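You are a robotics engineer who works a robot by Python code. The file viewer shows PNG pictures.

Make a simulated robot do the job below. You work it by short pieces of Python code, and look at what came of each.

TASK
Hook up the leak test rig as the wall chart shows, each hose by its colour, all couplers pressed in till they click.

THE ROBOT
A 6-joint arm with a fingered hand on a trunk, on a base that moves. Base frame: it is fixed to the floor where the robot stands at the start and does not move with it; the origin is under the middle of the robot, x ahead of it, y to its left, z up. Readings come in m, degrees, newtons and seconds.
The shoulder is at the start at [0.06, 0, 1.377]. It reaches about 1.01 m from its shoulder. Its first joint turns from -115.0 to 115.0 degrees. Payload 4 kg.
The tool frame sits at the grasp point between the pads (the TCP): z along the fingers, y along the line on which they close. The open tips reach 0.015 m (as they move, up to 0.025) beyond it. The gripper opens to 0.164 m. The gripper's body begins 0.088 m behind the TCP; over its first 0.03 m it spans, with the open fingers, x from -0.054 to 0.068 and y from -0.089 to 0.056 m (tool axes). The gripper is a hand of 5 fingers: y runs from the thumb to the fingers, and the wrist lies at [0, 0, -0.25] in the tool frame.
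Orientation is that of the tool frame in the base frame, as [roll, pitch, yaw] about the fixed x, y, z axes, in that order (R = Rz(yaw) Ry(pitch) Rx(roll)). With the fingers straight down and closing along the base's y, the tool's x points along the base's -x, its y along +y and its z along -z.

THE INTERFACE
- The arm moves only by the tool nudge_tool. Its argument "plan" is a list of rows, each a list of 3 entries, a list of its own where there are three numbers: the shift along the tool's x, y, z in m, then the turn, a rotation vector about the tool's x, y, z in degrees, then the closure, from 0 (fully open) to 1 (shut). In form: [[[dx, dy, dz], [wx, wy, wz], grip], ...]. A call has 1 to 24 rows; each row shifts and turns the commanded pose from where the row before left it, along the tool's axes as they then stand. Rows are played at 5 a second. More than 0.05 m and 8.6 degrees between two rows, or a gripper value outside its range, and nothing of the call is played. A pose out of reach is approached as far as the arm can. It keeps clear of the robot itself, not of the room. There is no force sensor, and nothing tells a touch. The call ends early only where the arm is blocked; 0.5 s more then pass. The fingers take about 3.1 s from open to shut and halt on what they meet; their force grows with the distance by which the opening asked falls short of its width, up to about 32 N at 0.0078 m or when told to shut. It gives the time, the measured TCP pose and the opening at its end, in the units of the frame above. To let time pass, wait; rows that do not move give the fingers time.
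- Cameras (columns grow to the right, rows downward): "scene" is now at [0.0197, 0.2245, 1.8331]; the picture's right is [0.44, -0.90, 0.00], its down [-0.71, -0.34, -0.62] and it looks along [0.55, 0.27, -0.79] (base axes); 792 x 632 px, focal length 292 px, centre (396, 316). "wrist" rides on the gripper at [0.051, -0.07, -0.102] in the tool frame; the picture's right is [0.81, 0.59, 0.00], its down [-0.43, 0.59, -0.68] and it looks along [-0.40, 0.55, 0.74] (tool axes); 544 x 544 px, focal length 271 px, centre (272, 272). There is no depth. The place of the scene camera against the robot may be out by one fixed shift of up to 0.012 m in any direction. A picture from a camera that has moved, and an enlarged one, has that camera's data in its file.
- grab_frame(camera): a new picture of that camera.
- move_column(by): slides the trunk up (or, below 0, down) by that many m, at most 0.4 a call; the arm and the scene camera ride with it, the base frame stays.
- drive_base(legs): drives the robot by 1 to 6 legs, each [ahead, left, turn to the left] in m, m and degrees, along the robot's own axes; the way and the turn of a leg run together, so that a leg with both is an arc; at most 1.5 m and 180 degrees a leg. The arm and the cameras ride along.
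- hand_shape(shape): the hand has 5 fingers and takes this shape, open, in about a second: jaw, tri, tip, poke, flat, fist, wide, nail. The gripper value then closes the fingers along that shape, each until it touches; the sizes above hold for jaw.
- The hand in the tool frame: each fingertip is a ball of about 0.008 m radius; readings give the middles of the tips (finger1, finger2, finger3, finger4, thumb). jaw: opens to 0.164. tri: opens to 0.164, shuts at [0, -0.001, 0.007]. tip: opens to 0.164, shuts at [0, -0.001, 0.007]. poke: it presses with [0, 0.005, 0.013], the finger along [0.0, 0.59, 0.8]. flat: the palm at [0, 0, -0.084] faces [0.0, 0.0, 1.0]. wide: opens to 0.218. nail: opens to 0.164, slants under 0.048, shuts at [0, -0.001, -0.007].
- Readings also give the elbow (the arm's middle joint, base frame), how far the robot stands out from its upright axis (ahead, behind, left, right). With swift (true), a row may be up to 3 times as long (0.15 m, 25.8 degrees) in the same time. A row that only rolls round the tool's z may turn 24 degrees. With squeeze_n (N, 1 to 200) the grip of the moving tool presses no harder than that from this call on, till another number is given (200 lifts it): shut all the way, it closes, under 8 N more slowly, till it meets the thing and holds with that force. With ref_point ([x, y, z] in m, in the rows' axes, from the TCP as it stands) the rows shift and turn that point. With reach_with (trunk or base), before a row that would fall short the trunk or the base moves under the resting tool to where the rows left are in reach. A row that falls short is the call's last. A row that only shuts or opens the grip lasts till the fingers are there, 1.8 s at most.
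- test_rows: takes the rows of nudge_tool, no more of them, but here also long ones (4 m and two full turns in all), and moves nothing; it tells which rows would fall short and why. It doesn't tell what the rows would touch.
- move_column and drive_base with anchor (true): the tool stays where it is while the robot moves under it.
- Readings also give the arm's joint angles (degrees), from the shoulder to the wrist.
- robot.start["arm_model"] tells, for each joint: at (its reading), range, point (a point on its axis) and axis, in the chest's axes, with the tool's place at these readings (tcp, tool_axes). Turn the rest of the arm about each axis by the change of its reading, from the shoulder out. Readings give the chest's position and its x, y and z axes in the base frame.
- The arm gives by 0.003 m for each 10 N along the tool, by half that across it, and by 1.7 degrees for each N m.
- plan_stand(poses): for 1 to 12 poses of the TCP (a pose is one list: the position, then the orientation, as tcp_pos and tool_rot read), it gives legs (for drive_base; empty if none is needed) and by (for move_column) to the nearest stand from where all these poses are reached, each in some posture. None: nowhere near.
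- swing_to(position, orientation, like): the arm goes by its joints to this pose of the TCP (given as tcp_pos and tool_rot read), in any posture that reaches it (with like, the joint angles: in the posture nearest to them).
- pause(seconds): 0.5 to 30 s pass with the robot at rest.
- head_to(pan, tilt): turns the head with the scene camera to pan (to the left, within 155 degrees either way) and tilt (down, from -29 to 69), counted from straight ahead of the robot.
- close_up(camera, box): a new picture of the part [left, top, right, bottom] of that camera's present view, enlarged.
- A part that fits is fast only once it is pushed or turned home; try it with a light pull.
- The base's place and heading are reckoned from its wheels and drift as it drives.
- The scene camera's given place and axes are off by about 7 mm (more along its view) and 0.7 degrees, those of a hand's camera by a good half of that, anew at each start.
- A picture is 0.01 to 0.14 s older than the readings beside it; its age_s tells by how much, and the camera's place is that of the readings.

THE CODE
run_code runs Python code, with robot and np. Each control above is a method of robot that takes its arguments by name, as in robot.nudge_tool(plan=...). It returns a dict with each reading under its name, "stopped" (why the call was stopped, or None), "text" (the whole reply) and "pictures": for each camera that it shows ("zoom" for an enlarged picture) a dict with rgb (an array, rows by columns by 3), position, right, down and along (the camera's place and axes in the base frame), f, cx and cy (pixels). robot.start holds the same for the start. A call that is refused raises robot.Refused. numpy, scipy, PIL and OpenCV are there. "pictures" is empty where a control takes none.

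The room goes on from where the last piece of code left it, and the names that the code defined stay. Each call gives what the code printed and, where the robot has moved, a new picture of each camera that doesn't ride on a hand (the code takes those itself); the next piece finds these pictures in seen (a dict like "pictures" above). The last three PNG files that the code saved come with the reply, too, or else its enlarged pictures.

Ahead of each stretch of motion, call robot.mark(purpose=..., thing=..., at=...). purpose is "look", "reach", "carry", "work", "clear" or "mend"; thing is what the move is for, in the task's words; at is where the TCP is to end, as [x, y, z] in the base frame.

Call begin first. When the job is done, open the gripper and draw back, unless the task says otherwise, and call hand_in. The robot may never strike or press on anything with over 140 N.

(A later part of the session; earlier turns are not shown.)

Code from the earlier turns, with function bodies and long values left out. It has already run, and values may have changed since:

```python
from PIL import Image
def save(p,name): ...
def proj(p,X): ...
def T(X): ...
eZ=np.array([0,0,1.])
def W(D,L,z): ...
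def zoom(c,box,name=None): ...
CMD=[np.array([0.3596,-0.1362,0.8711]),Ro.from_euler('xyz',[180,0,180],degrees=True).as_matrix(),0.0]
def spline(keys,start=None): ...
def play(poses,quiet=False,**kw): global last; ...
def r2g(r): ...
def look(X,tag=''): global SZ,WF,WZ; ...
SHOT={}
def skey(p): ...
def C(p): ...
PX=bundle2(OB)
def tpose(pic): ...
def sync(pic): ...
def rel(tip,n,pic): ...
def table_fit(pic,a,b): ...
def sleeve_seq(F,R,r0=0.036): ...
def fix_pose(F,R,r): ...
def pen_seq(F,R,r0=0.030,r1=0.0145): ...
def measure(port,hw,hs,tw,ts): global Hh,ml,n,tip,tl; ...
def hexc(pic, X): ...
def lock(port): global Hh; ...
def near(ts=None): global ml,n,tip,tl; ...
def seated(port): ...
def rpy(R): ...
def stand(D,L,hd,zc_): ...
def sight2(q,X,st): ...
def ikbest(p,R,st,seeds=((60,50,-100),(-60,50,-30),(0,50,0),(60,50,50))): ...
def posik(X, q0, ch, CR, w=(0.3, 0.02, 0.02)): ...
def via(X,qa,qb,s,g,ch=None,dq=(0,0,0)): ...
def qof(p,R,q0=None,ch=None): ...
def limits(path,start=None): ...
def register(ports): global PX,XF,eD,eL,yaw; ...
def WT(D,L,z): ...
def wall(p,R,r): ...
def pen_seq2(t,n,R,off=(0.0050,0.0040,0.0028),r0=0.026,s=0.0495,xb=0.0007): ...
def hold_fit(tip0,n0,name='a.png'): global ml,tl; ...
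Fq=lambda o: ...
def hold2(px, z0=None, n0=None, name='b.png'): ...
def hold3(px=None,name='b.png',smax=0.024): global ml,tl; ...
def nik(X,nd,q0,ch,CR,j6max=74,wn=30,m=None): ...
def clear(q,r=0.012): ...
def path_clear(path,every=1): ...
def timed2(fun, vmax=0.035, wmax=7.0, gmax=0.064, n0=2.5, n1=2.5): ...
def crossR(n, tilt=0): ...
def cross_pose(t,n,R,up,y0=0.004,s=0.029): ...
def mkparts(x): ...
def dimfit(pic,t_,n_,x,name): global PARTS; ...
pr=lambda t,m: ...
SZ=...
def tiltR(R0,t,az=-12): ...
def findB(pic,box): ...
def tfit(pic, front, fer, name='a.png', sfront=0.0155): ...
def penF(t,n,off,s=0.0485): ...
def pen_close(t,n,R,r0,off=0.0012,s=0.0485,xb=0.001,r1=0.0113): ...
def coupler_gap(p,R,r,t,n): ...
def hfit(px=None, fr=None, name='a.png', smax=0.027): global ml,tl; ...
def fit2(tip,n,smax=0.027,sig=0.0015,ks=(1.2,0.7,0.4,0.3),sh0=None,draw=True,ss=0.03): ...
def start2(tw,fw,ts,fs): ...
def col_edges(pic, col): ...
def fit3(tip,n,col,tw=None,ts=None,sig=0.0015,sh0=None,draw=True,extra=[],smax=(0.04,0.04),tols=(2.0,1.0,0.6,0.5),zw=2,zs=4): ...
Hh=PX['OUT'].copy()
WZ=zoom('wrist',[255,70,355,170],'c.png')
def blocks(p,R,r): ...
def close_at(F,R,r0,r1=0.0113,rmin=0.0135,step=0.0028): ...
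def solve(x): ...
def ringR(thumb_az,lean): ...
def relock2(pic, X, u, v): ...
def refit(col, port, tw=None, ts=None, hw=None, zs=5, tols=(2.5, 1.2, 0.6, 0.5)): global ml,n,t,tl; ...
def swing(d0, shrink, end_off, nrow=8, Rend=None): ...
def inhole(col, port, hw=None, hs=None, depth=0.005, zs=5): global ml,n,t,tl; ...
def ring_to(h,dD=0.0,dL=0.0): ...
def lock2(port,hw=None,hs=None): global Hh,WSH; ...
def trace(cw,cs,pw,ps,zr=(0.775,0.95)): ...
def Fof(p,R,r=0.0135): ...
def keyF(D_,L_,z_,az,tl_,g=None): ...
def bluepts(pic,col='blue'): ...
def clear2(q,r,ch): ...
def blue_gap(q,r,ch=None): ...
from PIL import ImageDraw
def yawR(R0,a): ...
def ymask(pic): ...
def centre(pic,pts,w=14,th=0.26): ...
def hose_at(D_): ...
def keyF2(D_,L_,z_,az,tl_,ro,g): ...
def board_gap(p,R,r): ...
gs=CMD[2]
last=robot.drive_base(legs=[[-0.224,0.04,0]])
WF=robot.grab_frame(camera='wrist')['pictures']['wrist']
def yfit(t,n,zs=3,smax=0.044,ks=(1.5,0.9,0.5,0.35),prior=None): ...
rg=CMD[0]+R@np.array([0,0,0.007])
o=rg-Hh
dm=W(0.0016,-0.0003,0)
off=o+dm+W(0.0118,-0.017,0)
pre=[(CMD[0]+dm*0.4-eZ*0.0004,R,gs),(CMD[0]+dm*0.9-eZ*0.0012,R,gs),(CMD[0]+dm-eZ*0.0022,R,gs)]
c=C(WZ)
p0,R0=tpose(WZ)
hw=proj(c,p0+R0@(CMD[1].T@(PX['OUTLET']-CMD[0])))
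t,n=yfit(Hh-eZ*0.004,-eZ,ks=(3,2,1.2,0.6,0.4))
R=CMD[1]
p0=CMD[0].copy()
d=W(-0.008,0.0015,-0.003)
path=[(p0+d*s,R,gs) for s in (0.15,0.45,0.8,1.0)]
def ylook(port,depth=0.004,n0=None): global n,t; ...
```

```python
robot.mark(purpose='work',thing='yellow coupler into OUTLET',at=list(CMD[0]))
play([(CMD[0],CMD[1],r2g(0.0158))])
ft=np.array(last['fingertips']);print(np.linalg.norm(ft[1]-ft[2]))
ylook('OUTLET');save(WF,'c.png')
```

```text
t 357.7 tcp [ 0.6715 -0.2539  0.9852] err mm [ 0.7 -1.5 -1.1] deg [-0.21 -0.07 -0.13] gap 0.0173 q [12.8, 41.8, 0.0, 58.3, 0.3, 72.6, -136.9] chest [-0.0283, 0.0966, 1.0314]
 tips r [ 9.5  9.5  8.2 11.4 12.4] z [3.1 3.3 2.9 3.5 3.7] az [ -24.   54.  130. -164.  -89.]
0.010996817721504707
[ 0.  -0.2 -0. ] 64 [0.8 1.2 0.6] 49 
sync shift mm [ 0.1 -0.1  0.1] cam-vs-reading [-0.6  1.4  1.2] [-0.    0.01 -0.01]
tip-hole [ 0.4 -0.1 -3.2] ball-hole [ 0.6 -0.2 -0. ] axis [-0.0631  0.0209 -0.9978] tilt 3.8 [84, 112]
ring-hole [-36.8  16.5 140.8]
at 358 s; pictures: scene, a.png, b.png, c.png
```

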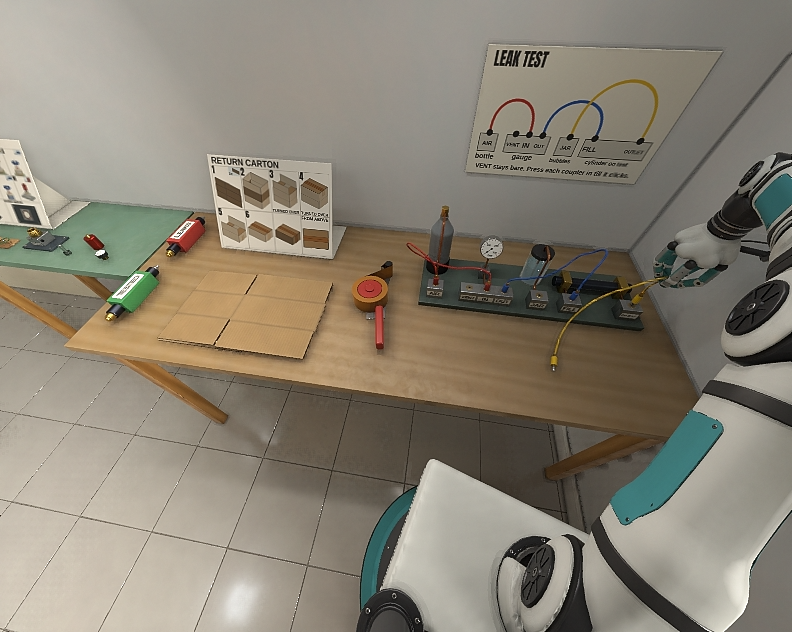

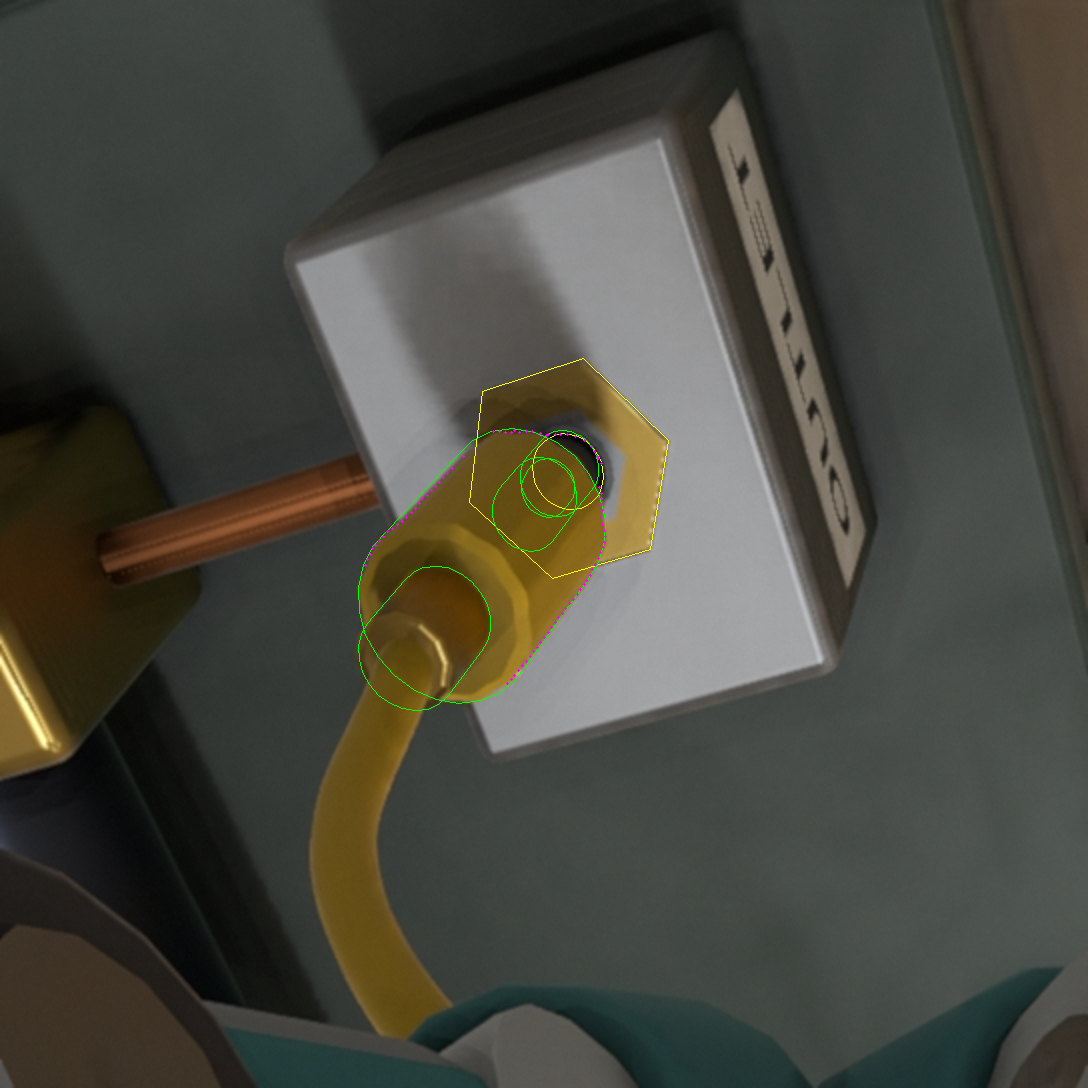

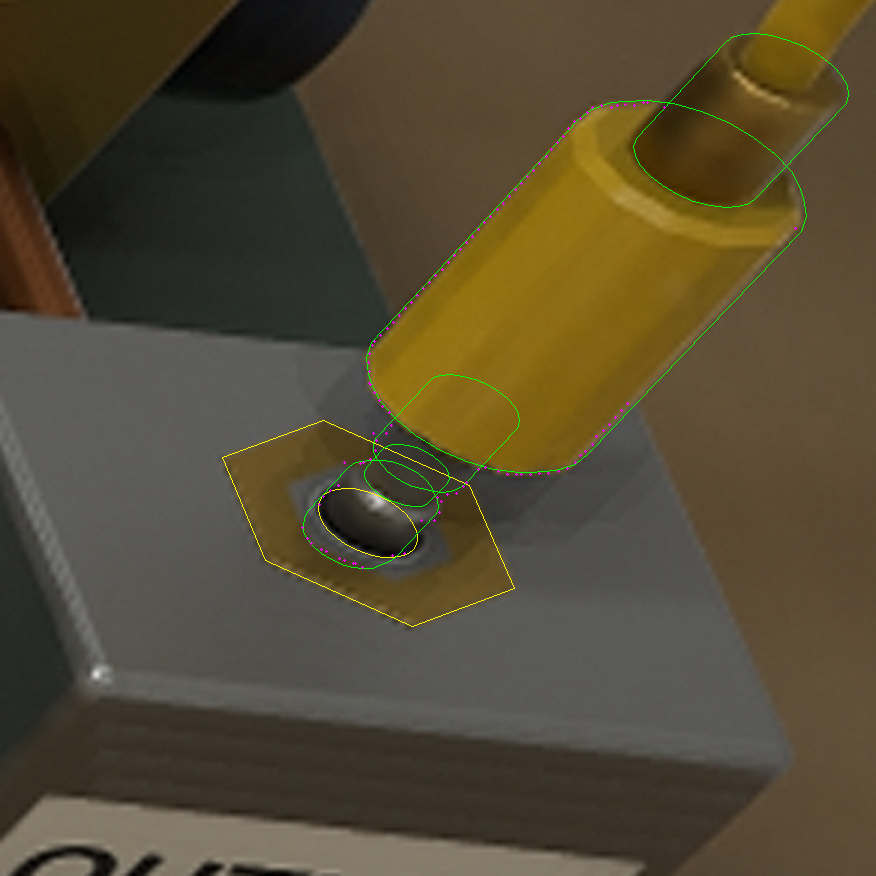

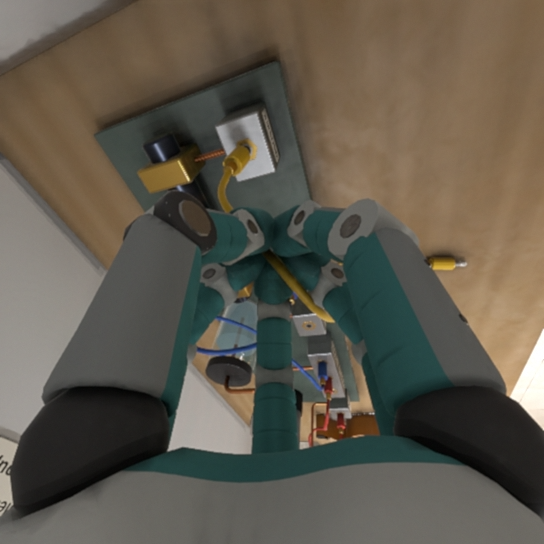

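```python
play([(CMD[0],CMD[1],r2g(0.0145-0.0003))],quiet=True)
play([(CMD[0],CMD[1],r2g(0.0168))])
ft=np.array(last['fingertips']);print(np.linalg.norm(ft[1]-ft[2]))
ylook('OUTLET');save(WF,'c.png')
```

```text
t 358.8 tcp [ 0.6715 -0.2539  0.9852] err mm [ 0.6 -1.4 -1.2] deg [-0.21 -0.08 -0.13] gap 0.0173 q [12.8, 41.8, 0.0, 58.3, 0.3, 72.6, -136.9] chest [-0.0283, 0.0966, 1.0314]
 tips r [15.9 14.5 15.8 15.9 16.4] z [5.8 6.2 5.4 6.4 6.7] az [ -20.   53.  124. -161.  -88.]
0.017690675509996784
[ 0.  -0.2 -0. ] 64 [0.7 1.2 0.6] 49 
sync shift mm [0. 0. 0.] cam-vs-reading [-0.6  1.4  1.2] [0.   0.01 0.01]
tip-hole [ 0.4  0.  -3.1] ball-hole [ 0.6 -0.2  0. ] axis [-0.0787  0.0628 -0.9949] tilt 5.8 [83, 112]
ring-hole [-37.1  16.8 138. ]
at 359 s; pictures: scene, a.png, b.png, c.png
```

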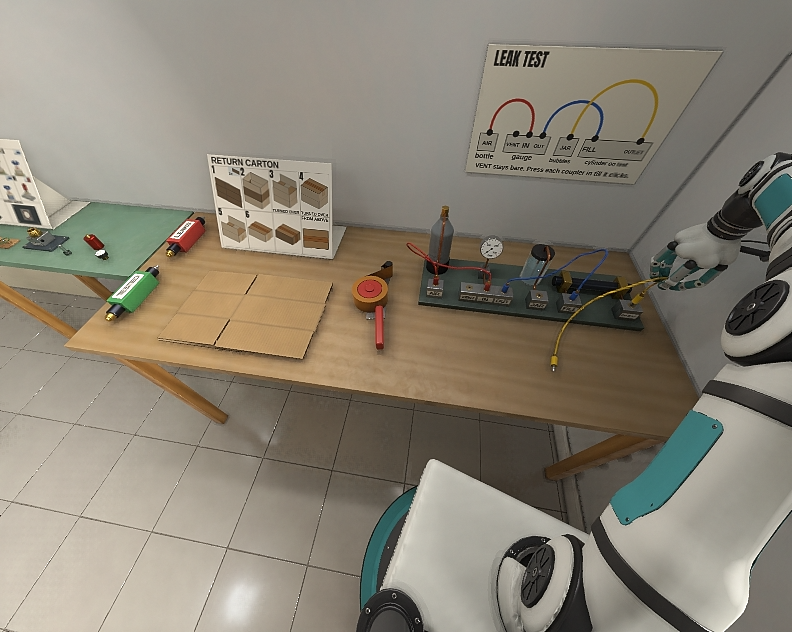

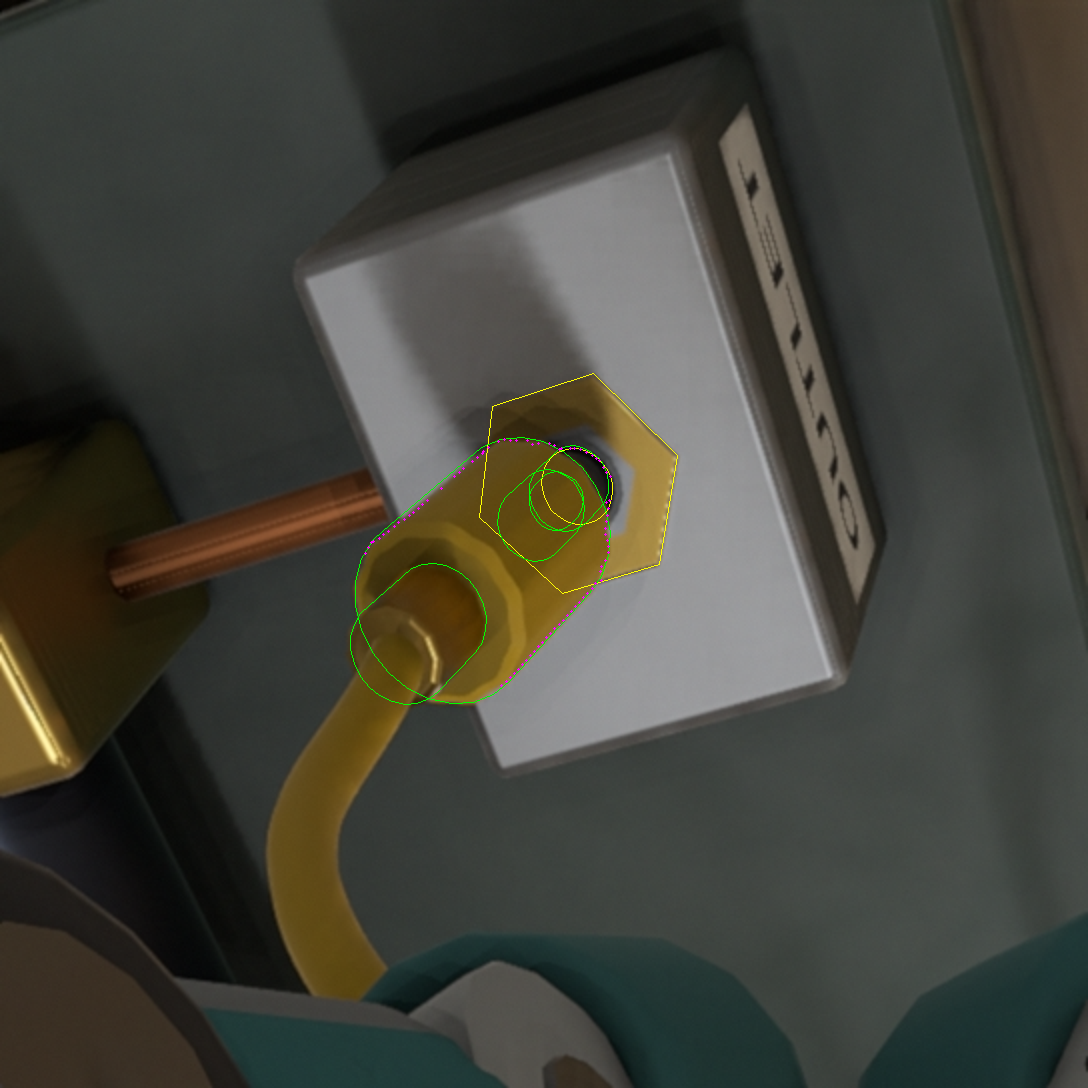

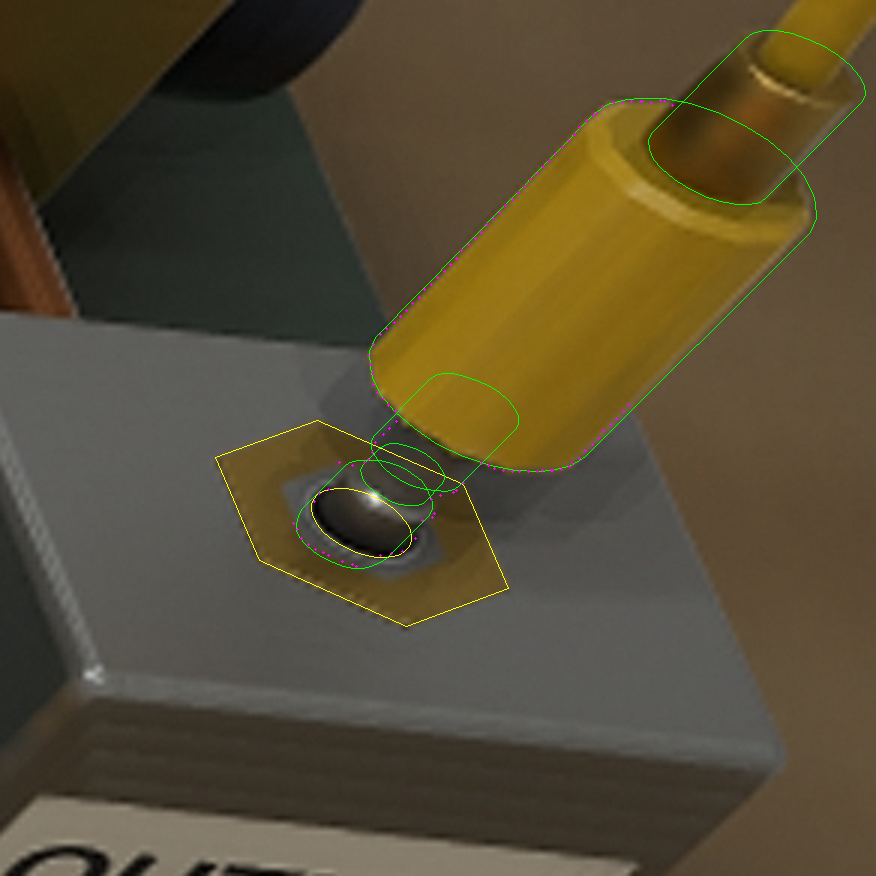

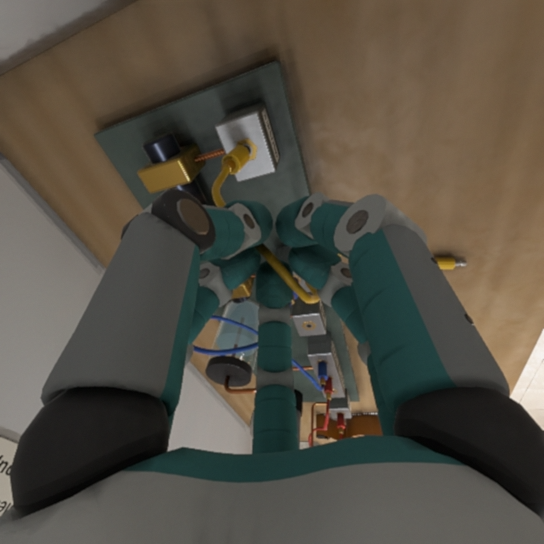

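```python
S=robot.grab_frame(camera='scene')['pictures']['scene'];u,v=proj(C(S),Hh+eZ*0.09);z2=zoom('scene',[u-45,v-36,u+45,v+36],'b.png')
print(T(t-n*0.052-Hh)*1000)
```

```text
[ 4.5 -3.2 48.6]
at 359 s; pictures: b.png
```

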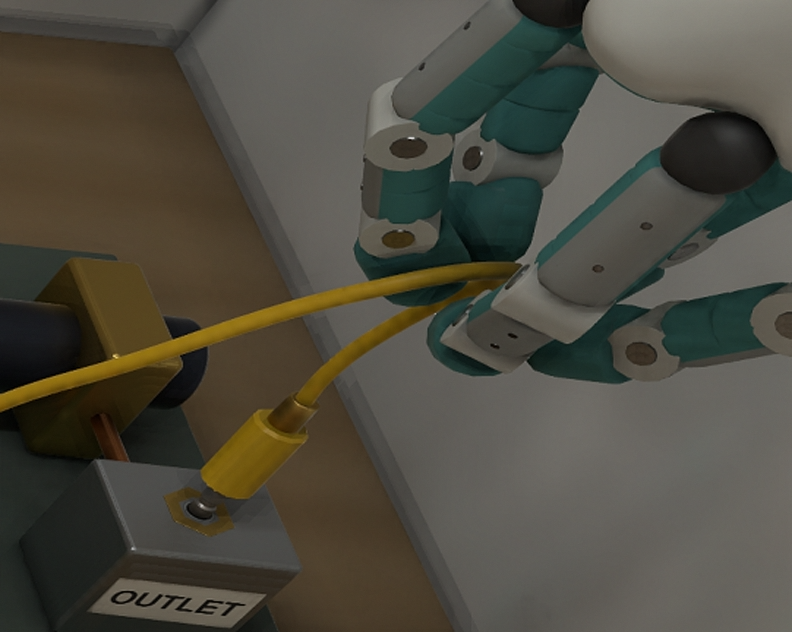

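```python
SHOT[skey(z2)]=SHOT[skey(SZ)] if skey(z2)!=skey(SZ) else SHOT[skey(z2)]
cs=C(z2);p,R=tpose(WZ);im=Image.fromarray(np.asarray(z2['rgb']).astype(np.uint8));d=ImageDraw.Draw(im)
for i,f in enumerate(last['fingertips']):
    u,v=proj(cs,p+R@np.array(f));d.ellipse([u-3,v-3,u+3,v+3],fill='red');d.text((u+5,v),str(i+1),fill='white')
im.crop((330,150,700,450)).resize((1110,900)).save('b.png')
pw=[(192,328),(170,362),(152,393),(146,425),(151,458),(165,485),(178,500),(230,560)]
PY=trace(C(WZ),cs,pw,[(310,392),(330,368),(360,345),(395,323),(430,305),(470,290)],zr=(0.86,1.0))
print([np.round(T(X-Hh)*1000).tolist() for X in PY])
zoom('wrist',[195,170,355,330],'a.png');
```

```text
(310, 392) [ 0.7147 -0.2731  0.8935] 1.2
(330, 368) [ 0.7154 -0.2727  0.9035] 0.4
(360, 345) [ 0.7142 -0.2734  0.915 ] 0.9
(395, 323) [ 0.7109 -0.2735  0.928 ] 2.3
(430, 305) [ 0.7071 -0.2741  0.9395] 1.0
(470, 290) [ 0.7015 -0.2747  0.9515] 0.3
[[6.0, -3.0, 51.0], [7.0, -3.0, 61.0], [5.0, -3.0, 73.0], [2.0, -3.0, 86.0], [-2.0, -4.0, 97.0], [-7.0, -5.0, 109.0]]
at 359 s; pictures: b.png, a.png
```

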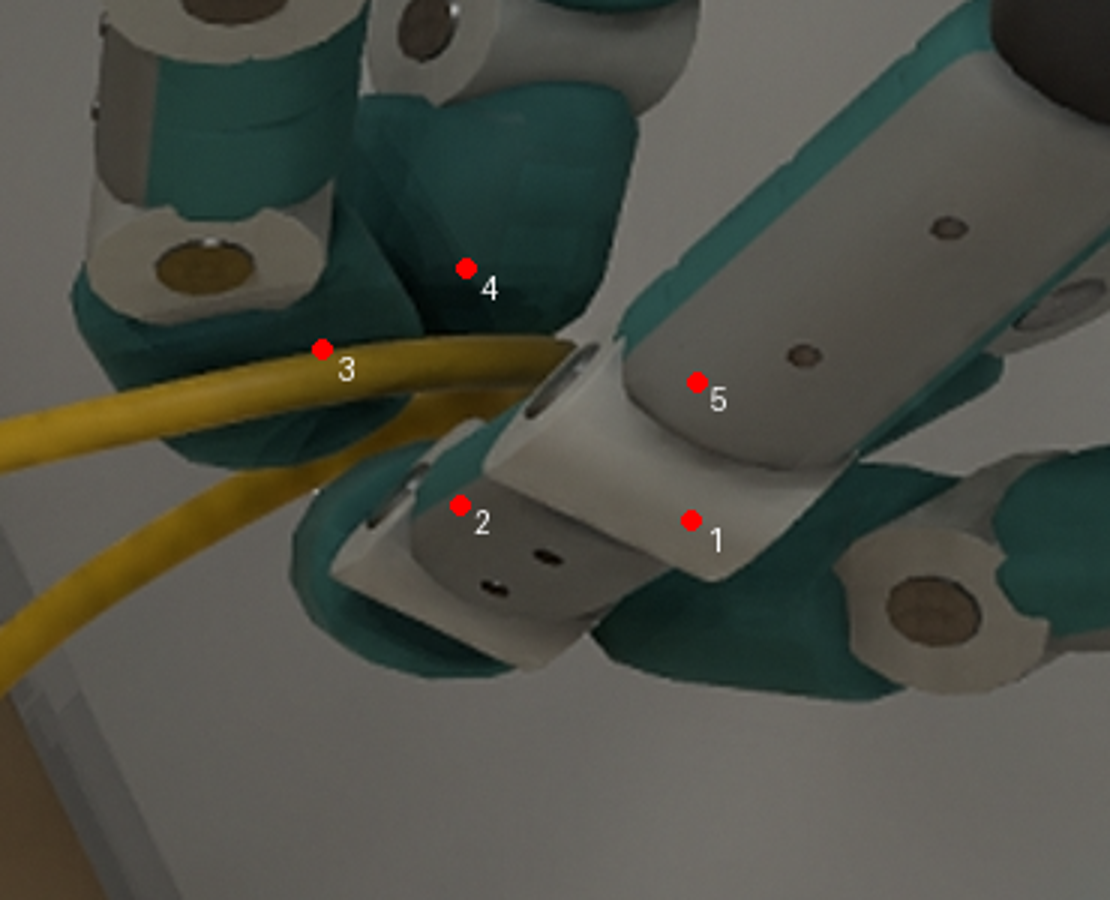

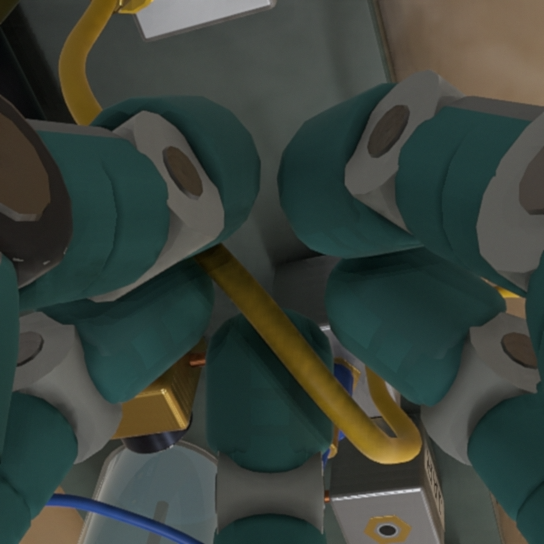

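```python
play([(CMD[0],CMD[1],r2g(0.0142))])
ft=np.array(last['fingertips']);print(np.linalg.norm(ft[1]-ft[2]),np.linalg.norm(ft[3]-ft[4]))
ylook('OUTLET');zoom('wrist',[195,170,355,330],'c.png');
```

```text
t 360.2 tcp [ 0.6715 -0.2539  0.9852] err mm [ 0.6 -1.4 -1.2] deg [-0.21 -0.08 -0.13] gap 0.015 q [12.8, 41.8, 0.0, 58.3, 0.3, 72.6, -136.9] chest [-0.0283, 0.0966, 1.0314]
 tips r [ 9.1 10.2  9.7 12.1 12. ] z [3.6 3.  3.2 4.6 5.2] az [ -19.   61.  129. -169.  -89.]
0.011189727431890376 0.015519664944836923
[ 0.  -0.2 -0. ] 65 [0.7 1.2 0.6] 48 
sync shift mm [-0.  -0.  -0.1] cam-vs-reading [-0.6  1.4  1.1] [-0.    0.   -0.01]
tip-hole [ 0.5 -0.1 -3.1] ball-hole [ 0.6 -0.4  0.1] axis [-0.0346  0.0698 -0.997 ] tilt 4.5 [69, 116]
ring-hole [-36.6  17.4 140.1]
at 360 s; pictures: scene, a.png, b.png, c.png
```

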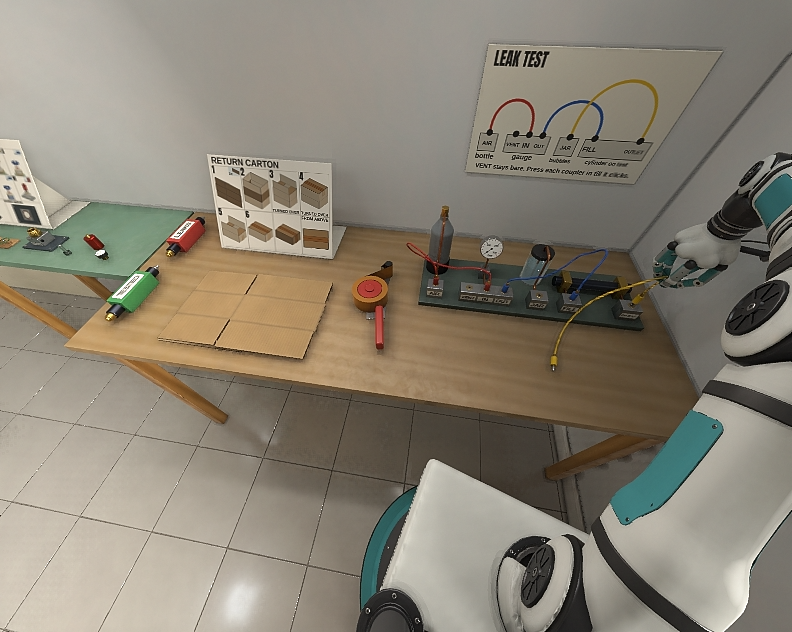

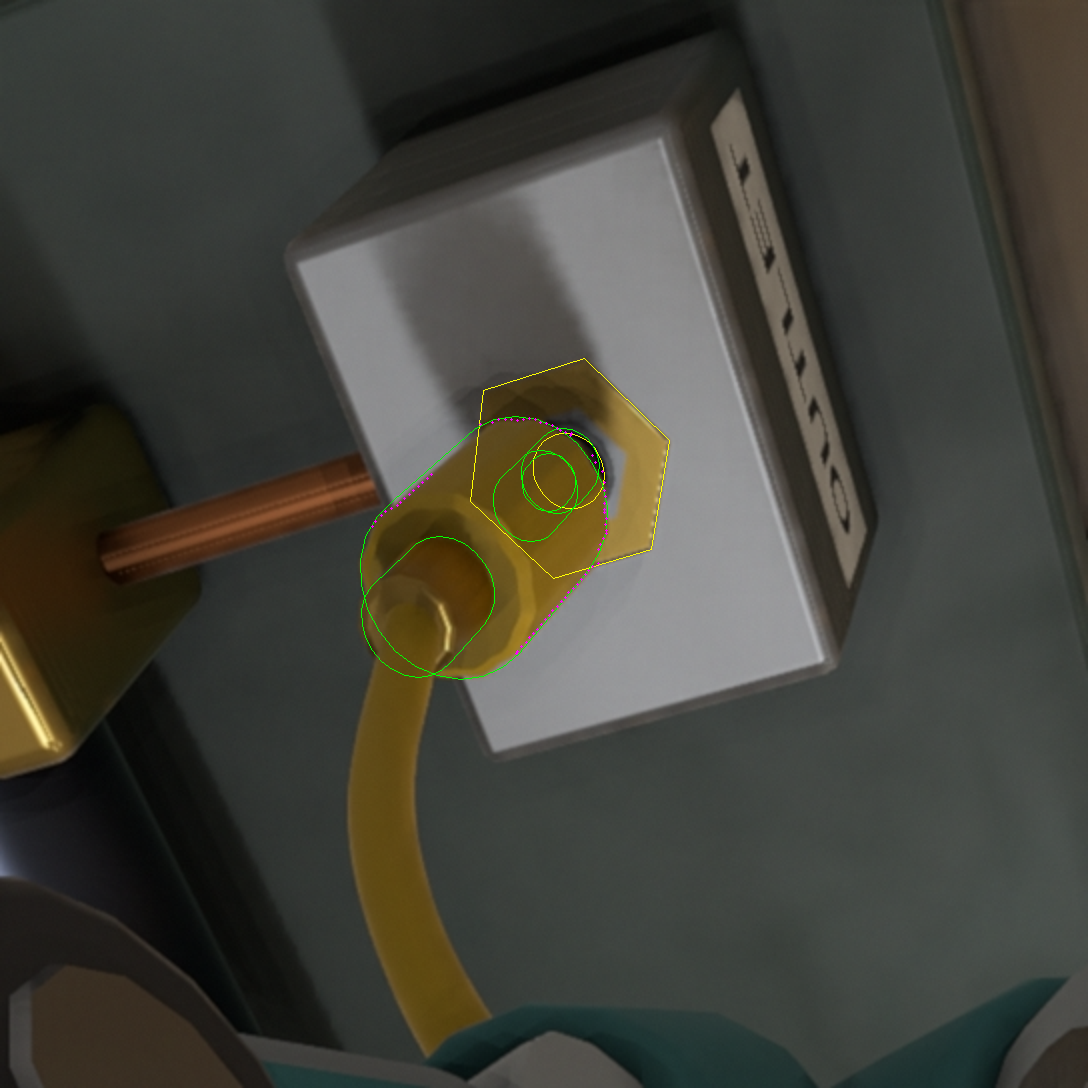

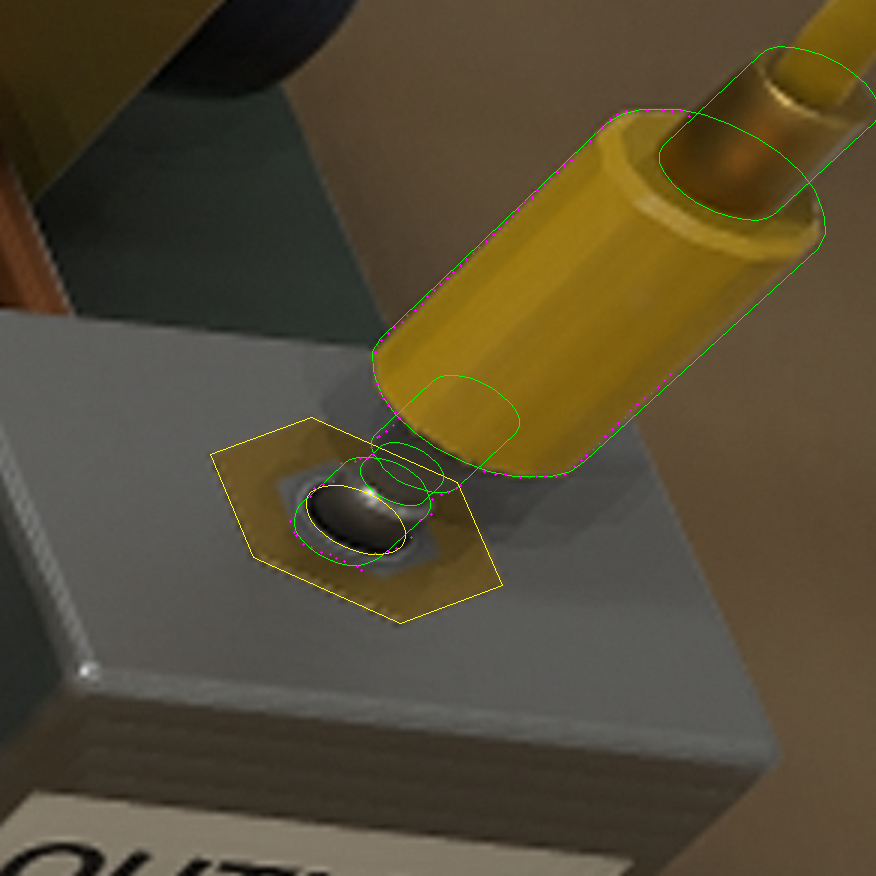

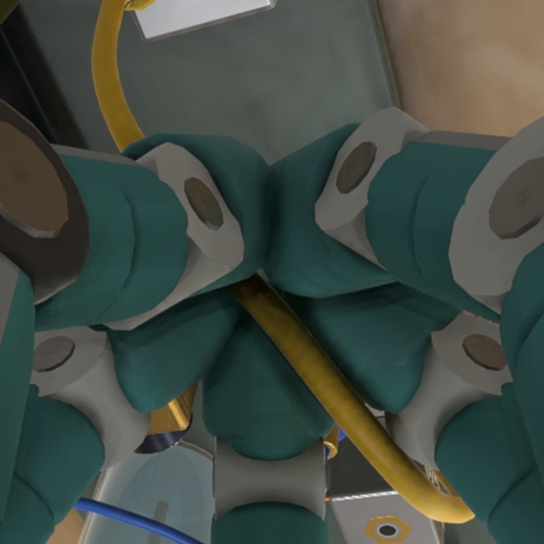

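```python
gs=r2g(0.0158)
play([(CMD[0],CMD[1],gs)])
ft=np.array(last['fingertips']);rr=np.hypot(ft[:,0],ft[:,1]);print(np.linalg.norm(ft[1]-ft[2]),np.linalg.norm(ft[3]-ft[4]))
def ringP(x,R): return Hh+W(*x)/1000-R@np.array([0,0,0.0065])
if rr.mean()>0.0135:
    R1=tiltR(ringR(-72,0),5.5,-28);R2=tiltR(ringR(-72,0),5,-28)
    keys=[(ringP((-25,10,127),R1),R1,gs),(ringP((-13,4,108),R2),R2,gs)]
    path=timed2(spline(keys),vmax=0.008,n0=2,n1=2);limits(path);print(np.round(path_clear(path)))
    robot.mark(purpose='work',thing='slide down the yellow hose to the coupler in OUTLET',at=list(keys[-1][0]))
    play(path)
ylook('OUTLET');zoom('wrist',[175,130,375,330],'c.png');
```

```text
t 361.1 tcp [ 0.6715 -0.2539  0.9852] err mm [ 0.6 -1.4 -1.1] deg [-0.21 -0.08 -0.13] gap 0.0141 q [12.8, 41.8, 0.0, 58.3, 0.3, 72.6, -136.9] chest [-0.0283, 0.0966, 1.0314]
 tips r [14.8 14.7 14.1 15.9 14.5] z [5.7 6.1 6.1 7.2 6. ] az [ -17.   54.  123. -164.  -94.]
0.0165 0.01740919297382851
rows 8 0.007 0.67
least clearance mm {'bottle': 458, 'gauge': 317, 'jar': 200, 'cyl': 117, 'AIR': 478, 'IN': 335, 'pipe': 199, 'back': 277, 'right': 38}
[  13.   51.    0.   47.    0.   77. -137.]
t 363.2 tcp [ 0.693  -0.2684  0.9534] err mm [-2.3 -2.6 -3.5] deg [ 0.08 -0.14 -0.23] gap 0.0154 q [12.9, 51.0, 0.0, 47.1, 0.2, 76.7, -137.3] chest [-0.0281, 0.0965, 1.0314]
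 tips r [15.7 15.6 16.5 15.9 15.8] z [6.1 6.8 5.9 7.2 7.2] az [ -19.   56.  124. -164.  -92.]
[-0.  -0.2 -0. ] 65 [ 0.7 -2.3 -0.8] 14 
sync shift mm [-3.4 -4.  -3.8] cam-vs-reading [-1.1 -1.4 -0.3] [-0.03 -0.17  0.29]
tip-hole [ 1.  -0.8 -3.7] ball-hole [ 0.9 -1.2 -0.5] axis [ 0.0274  0.1126 -0.9933] tilt 6.7 [39, 135]
ring-hole [-16.1   0.3 104.1]
at 363 s; pictures: scene, a.png, b.png, c.png
```

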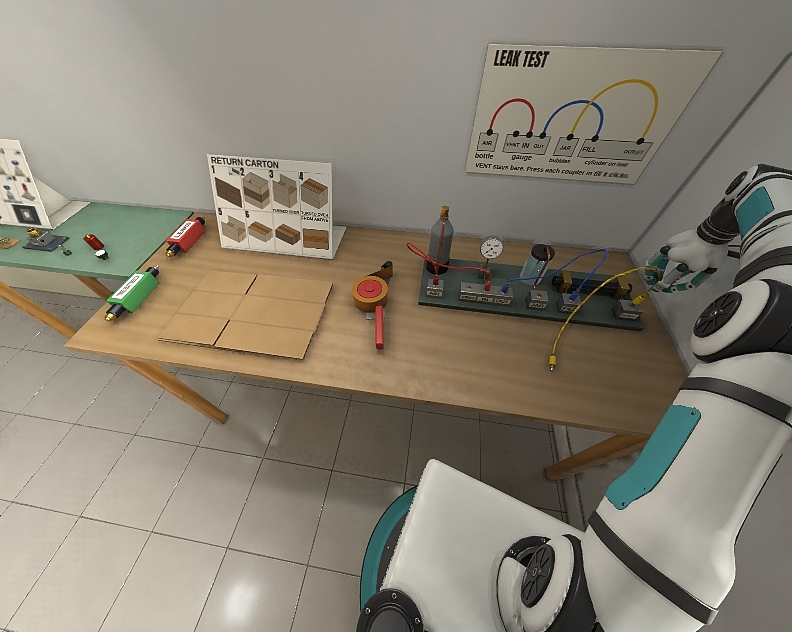

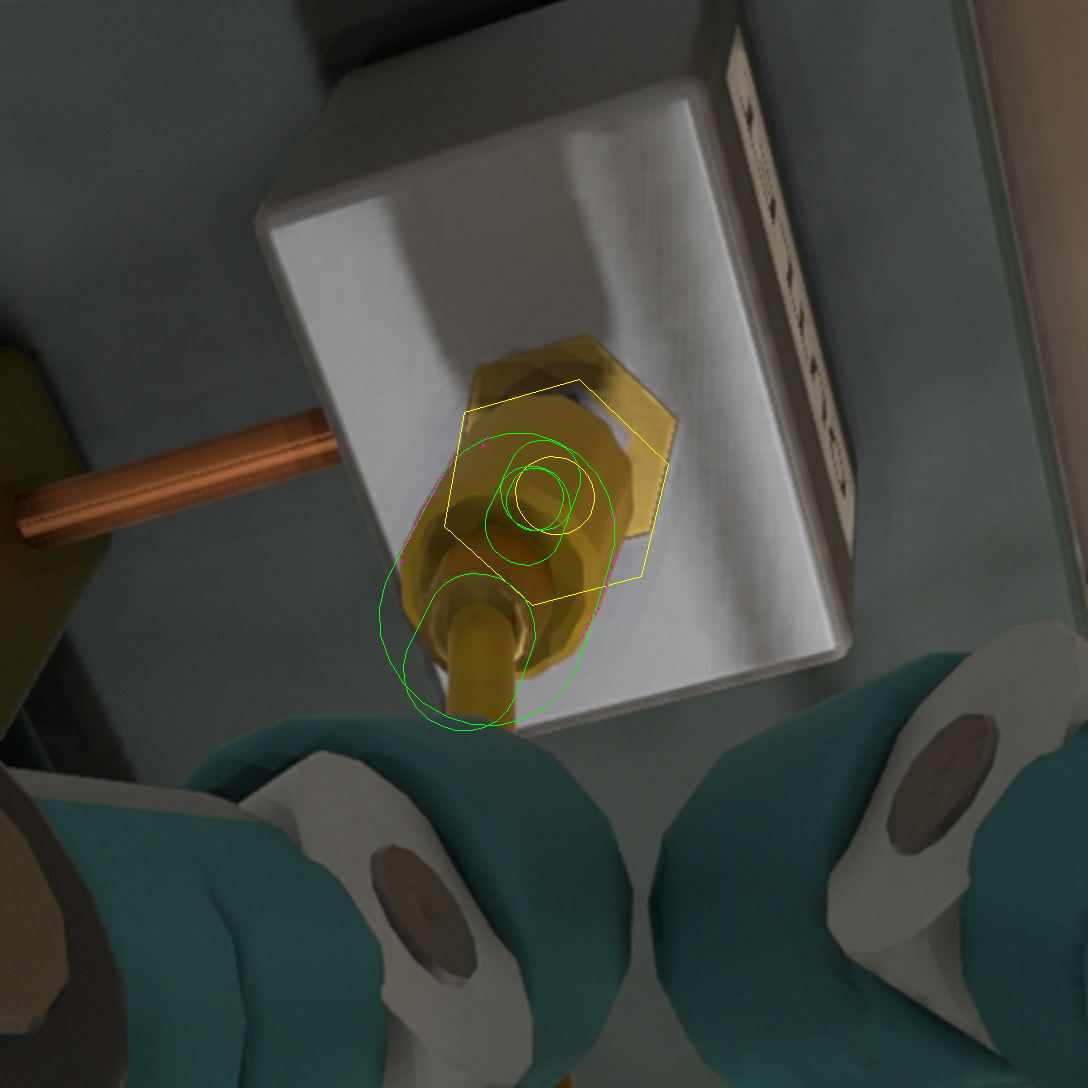

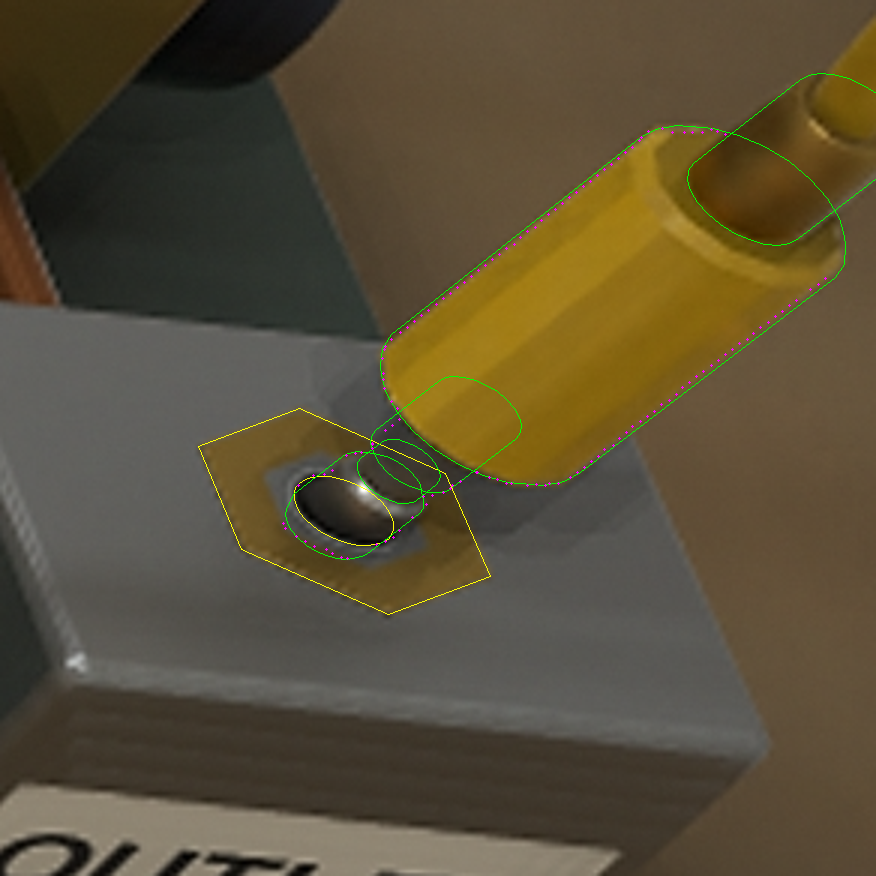

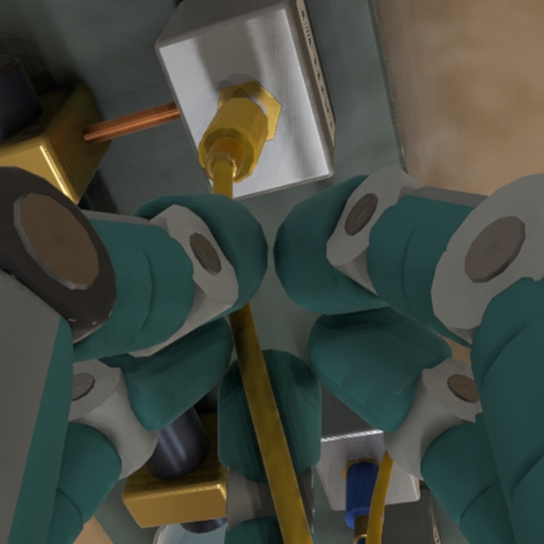

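```python
lock2('OUTLET',(282,226));sync(WZ)
yprior=lambda t,m:np.repeat(((t-m*((t-Hh)[2]/m[2]))-Hh)[:2]/0.0003,4)
t,n=yfit(Hh-eZ*0.0032,n,ks=(3,2,1.2,0.6,0.4),prior=yprior)
print('ring-hole',T(CMD[0]+CMD[1]@np.mean(last['fingertips'],0)-Hh)*1000,'ferrule end',T(t-n*0.052-Hh)*1000)
```

```text
[-0.  -0.2 -0. ] 65 [-0.1  1.3  0.5] 48 
sync shift mm [1.8 3.1 1.5] cam-vs-reading [0.7 1.7 1.2] [ 0. -0.  0.]
tip-hole [ 0.4 -0.3 -2.9] ball-hole [ 0.3 -0.6  0.2] axis [ 0.0295  0.1045 -0.9941] tilt 6.2 [76, 136]
ring-hole [-14.3   3.4 105.6] ferrule end [-1.1 -5.7 48.8]
at 363 s; pictures: a.png, b.png
```

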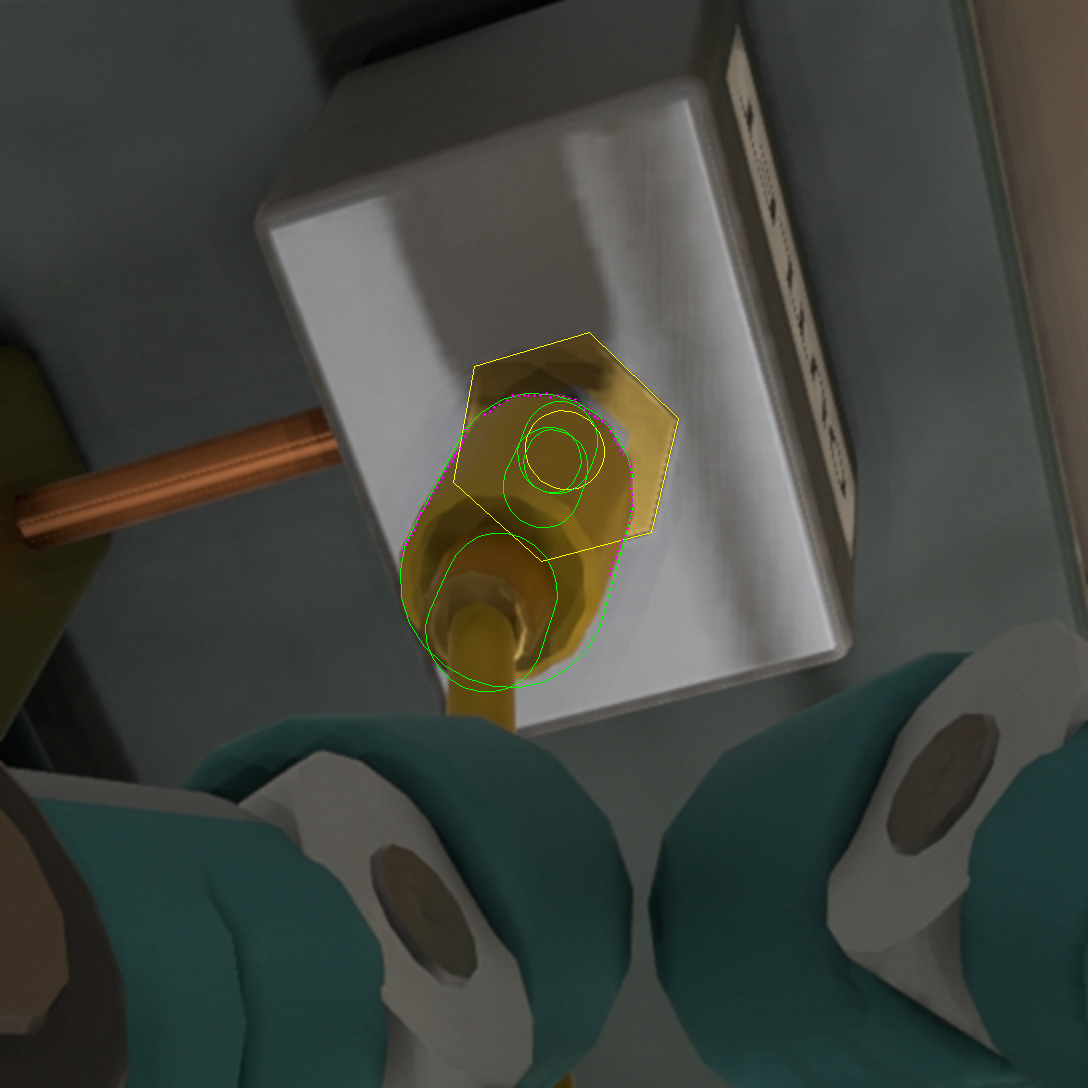

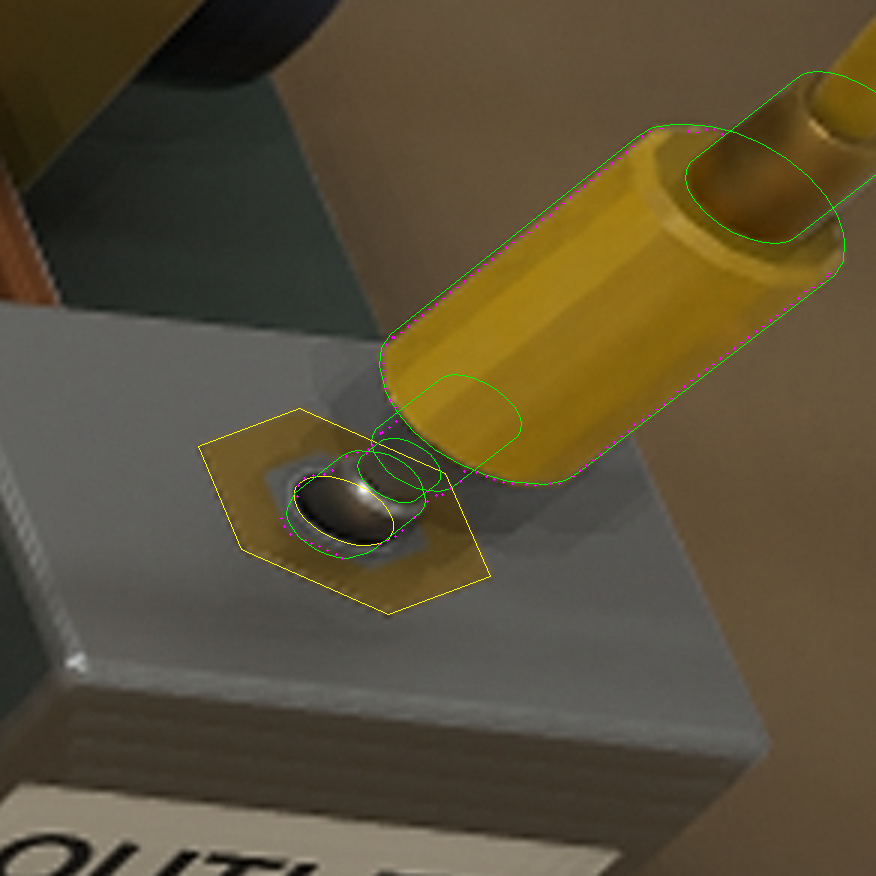

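```python
R2=CMD[1].copy();R3=tiltR(ringR(-72,0),4,-28)
keys=[(ringP((-8,4,82),R2),R2,gs),(ringP((-2.5,2.5,56.5),R3),R3,gs)]
path=timed2(spline(keys),vmax=0.009,n0=2,n1=2.5)
path+=[(ringP((-1.0,1.2,55.8),R3),R3,r2g(0.0113))]
limits(path);print(np.round(path_clear(path)))
robot.mark(purpose='work',thing='slide down the yellow hose to the coupler in OUTLET',at=list(path[-1][0]))
play(path)
look(Hh+eZ*0.014)
```

```text
rows 9 0.009 0.41
least clearance mm {'bottle': 462, 'gauge': 308, 'jar': 183, 'cyl': 70, 'AIR': 479, 'IN': 330, 'pipe': 191, 'back': 266, 'right': 34}
[  12.   57.    0.   44.    0.   75. -136.]
t 365.4 tcp [ 0.7088 -0.2704  0.9042] err mm [ 1.4 -1.8 -0.5] deg [-0.07  0.38  0.11] gap 0.0103 q [12.3, 57.8, 0.0, 41.8, -0.2, 76.5, -136.3] chest [-0.0279, 0.0965, 1.0314]
 tips r [13.4 12.1 14.1 12.4 12.5] z [6.1 7.3 7.6 6.7 7.1] az [ -17.   55.  127. -163.  -93.]
at 365 s; pictures: scene, a.png, b.png, c.png
```

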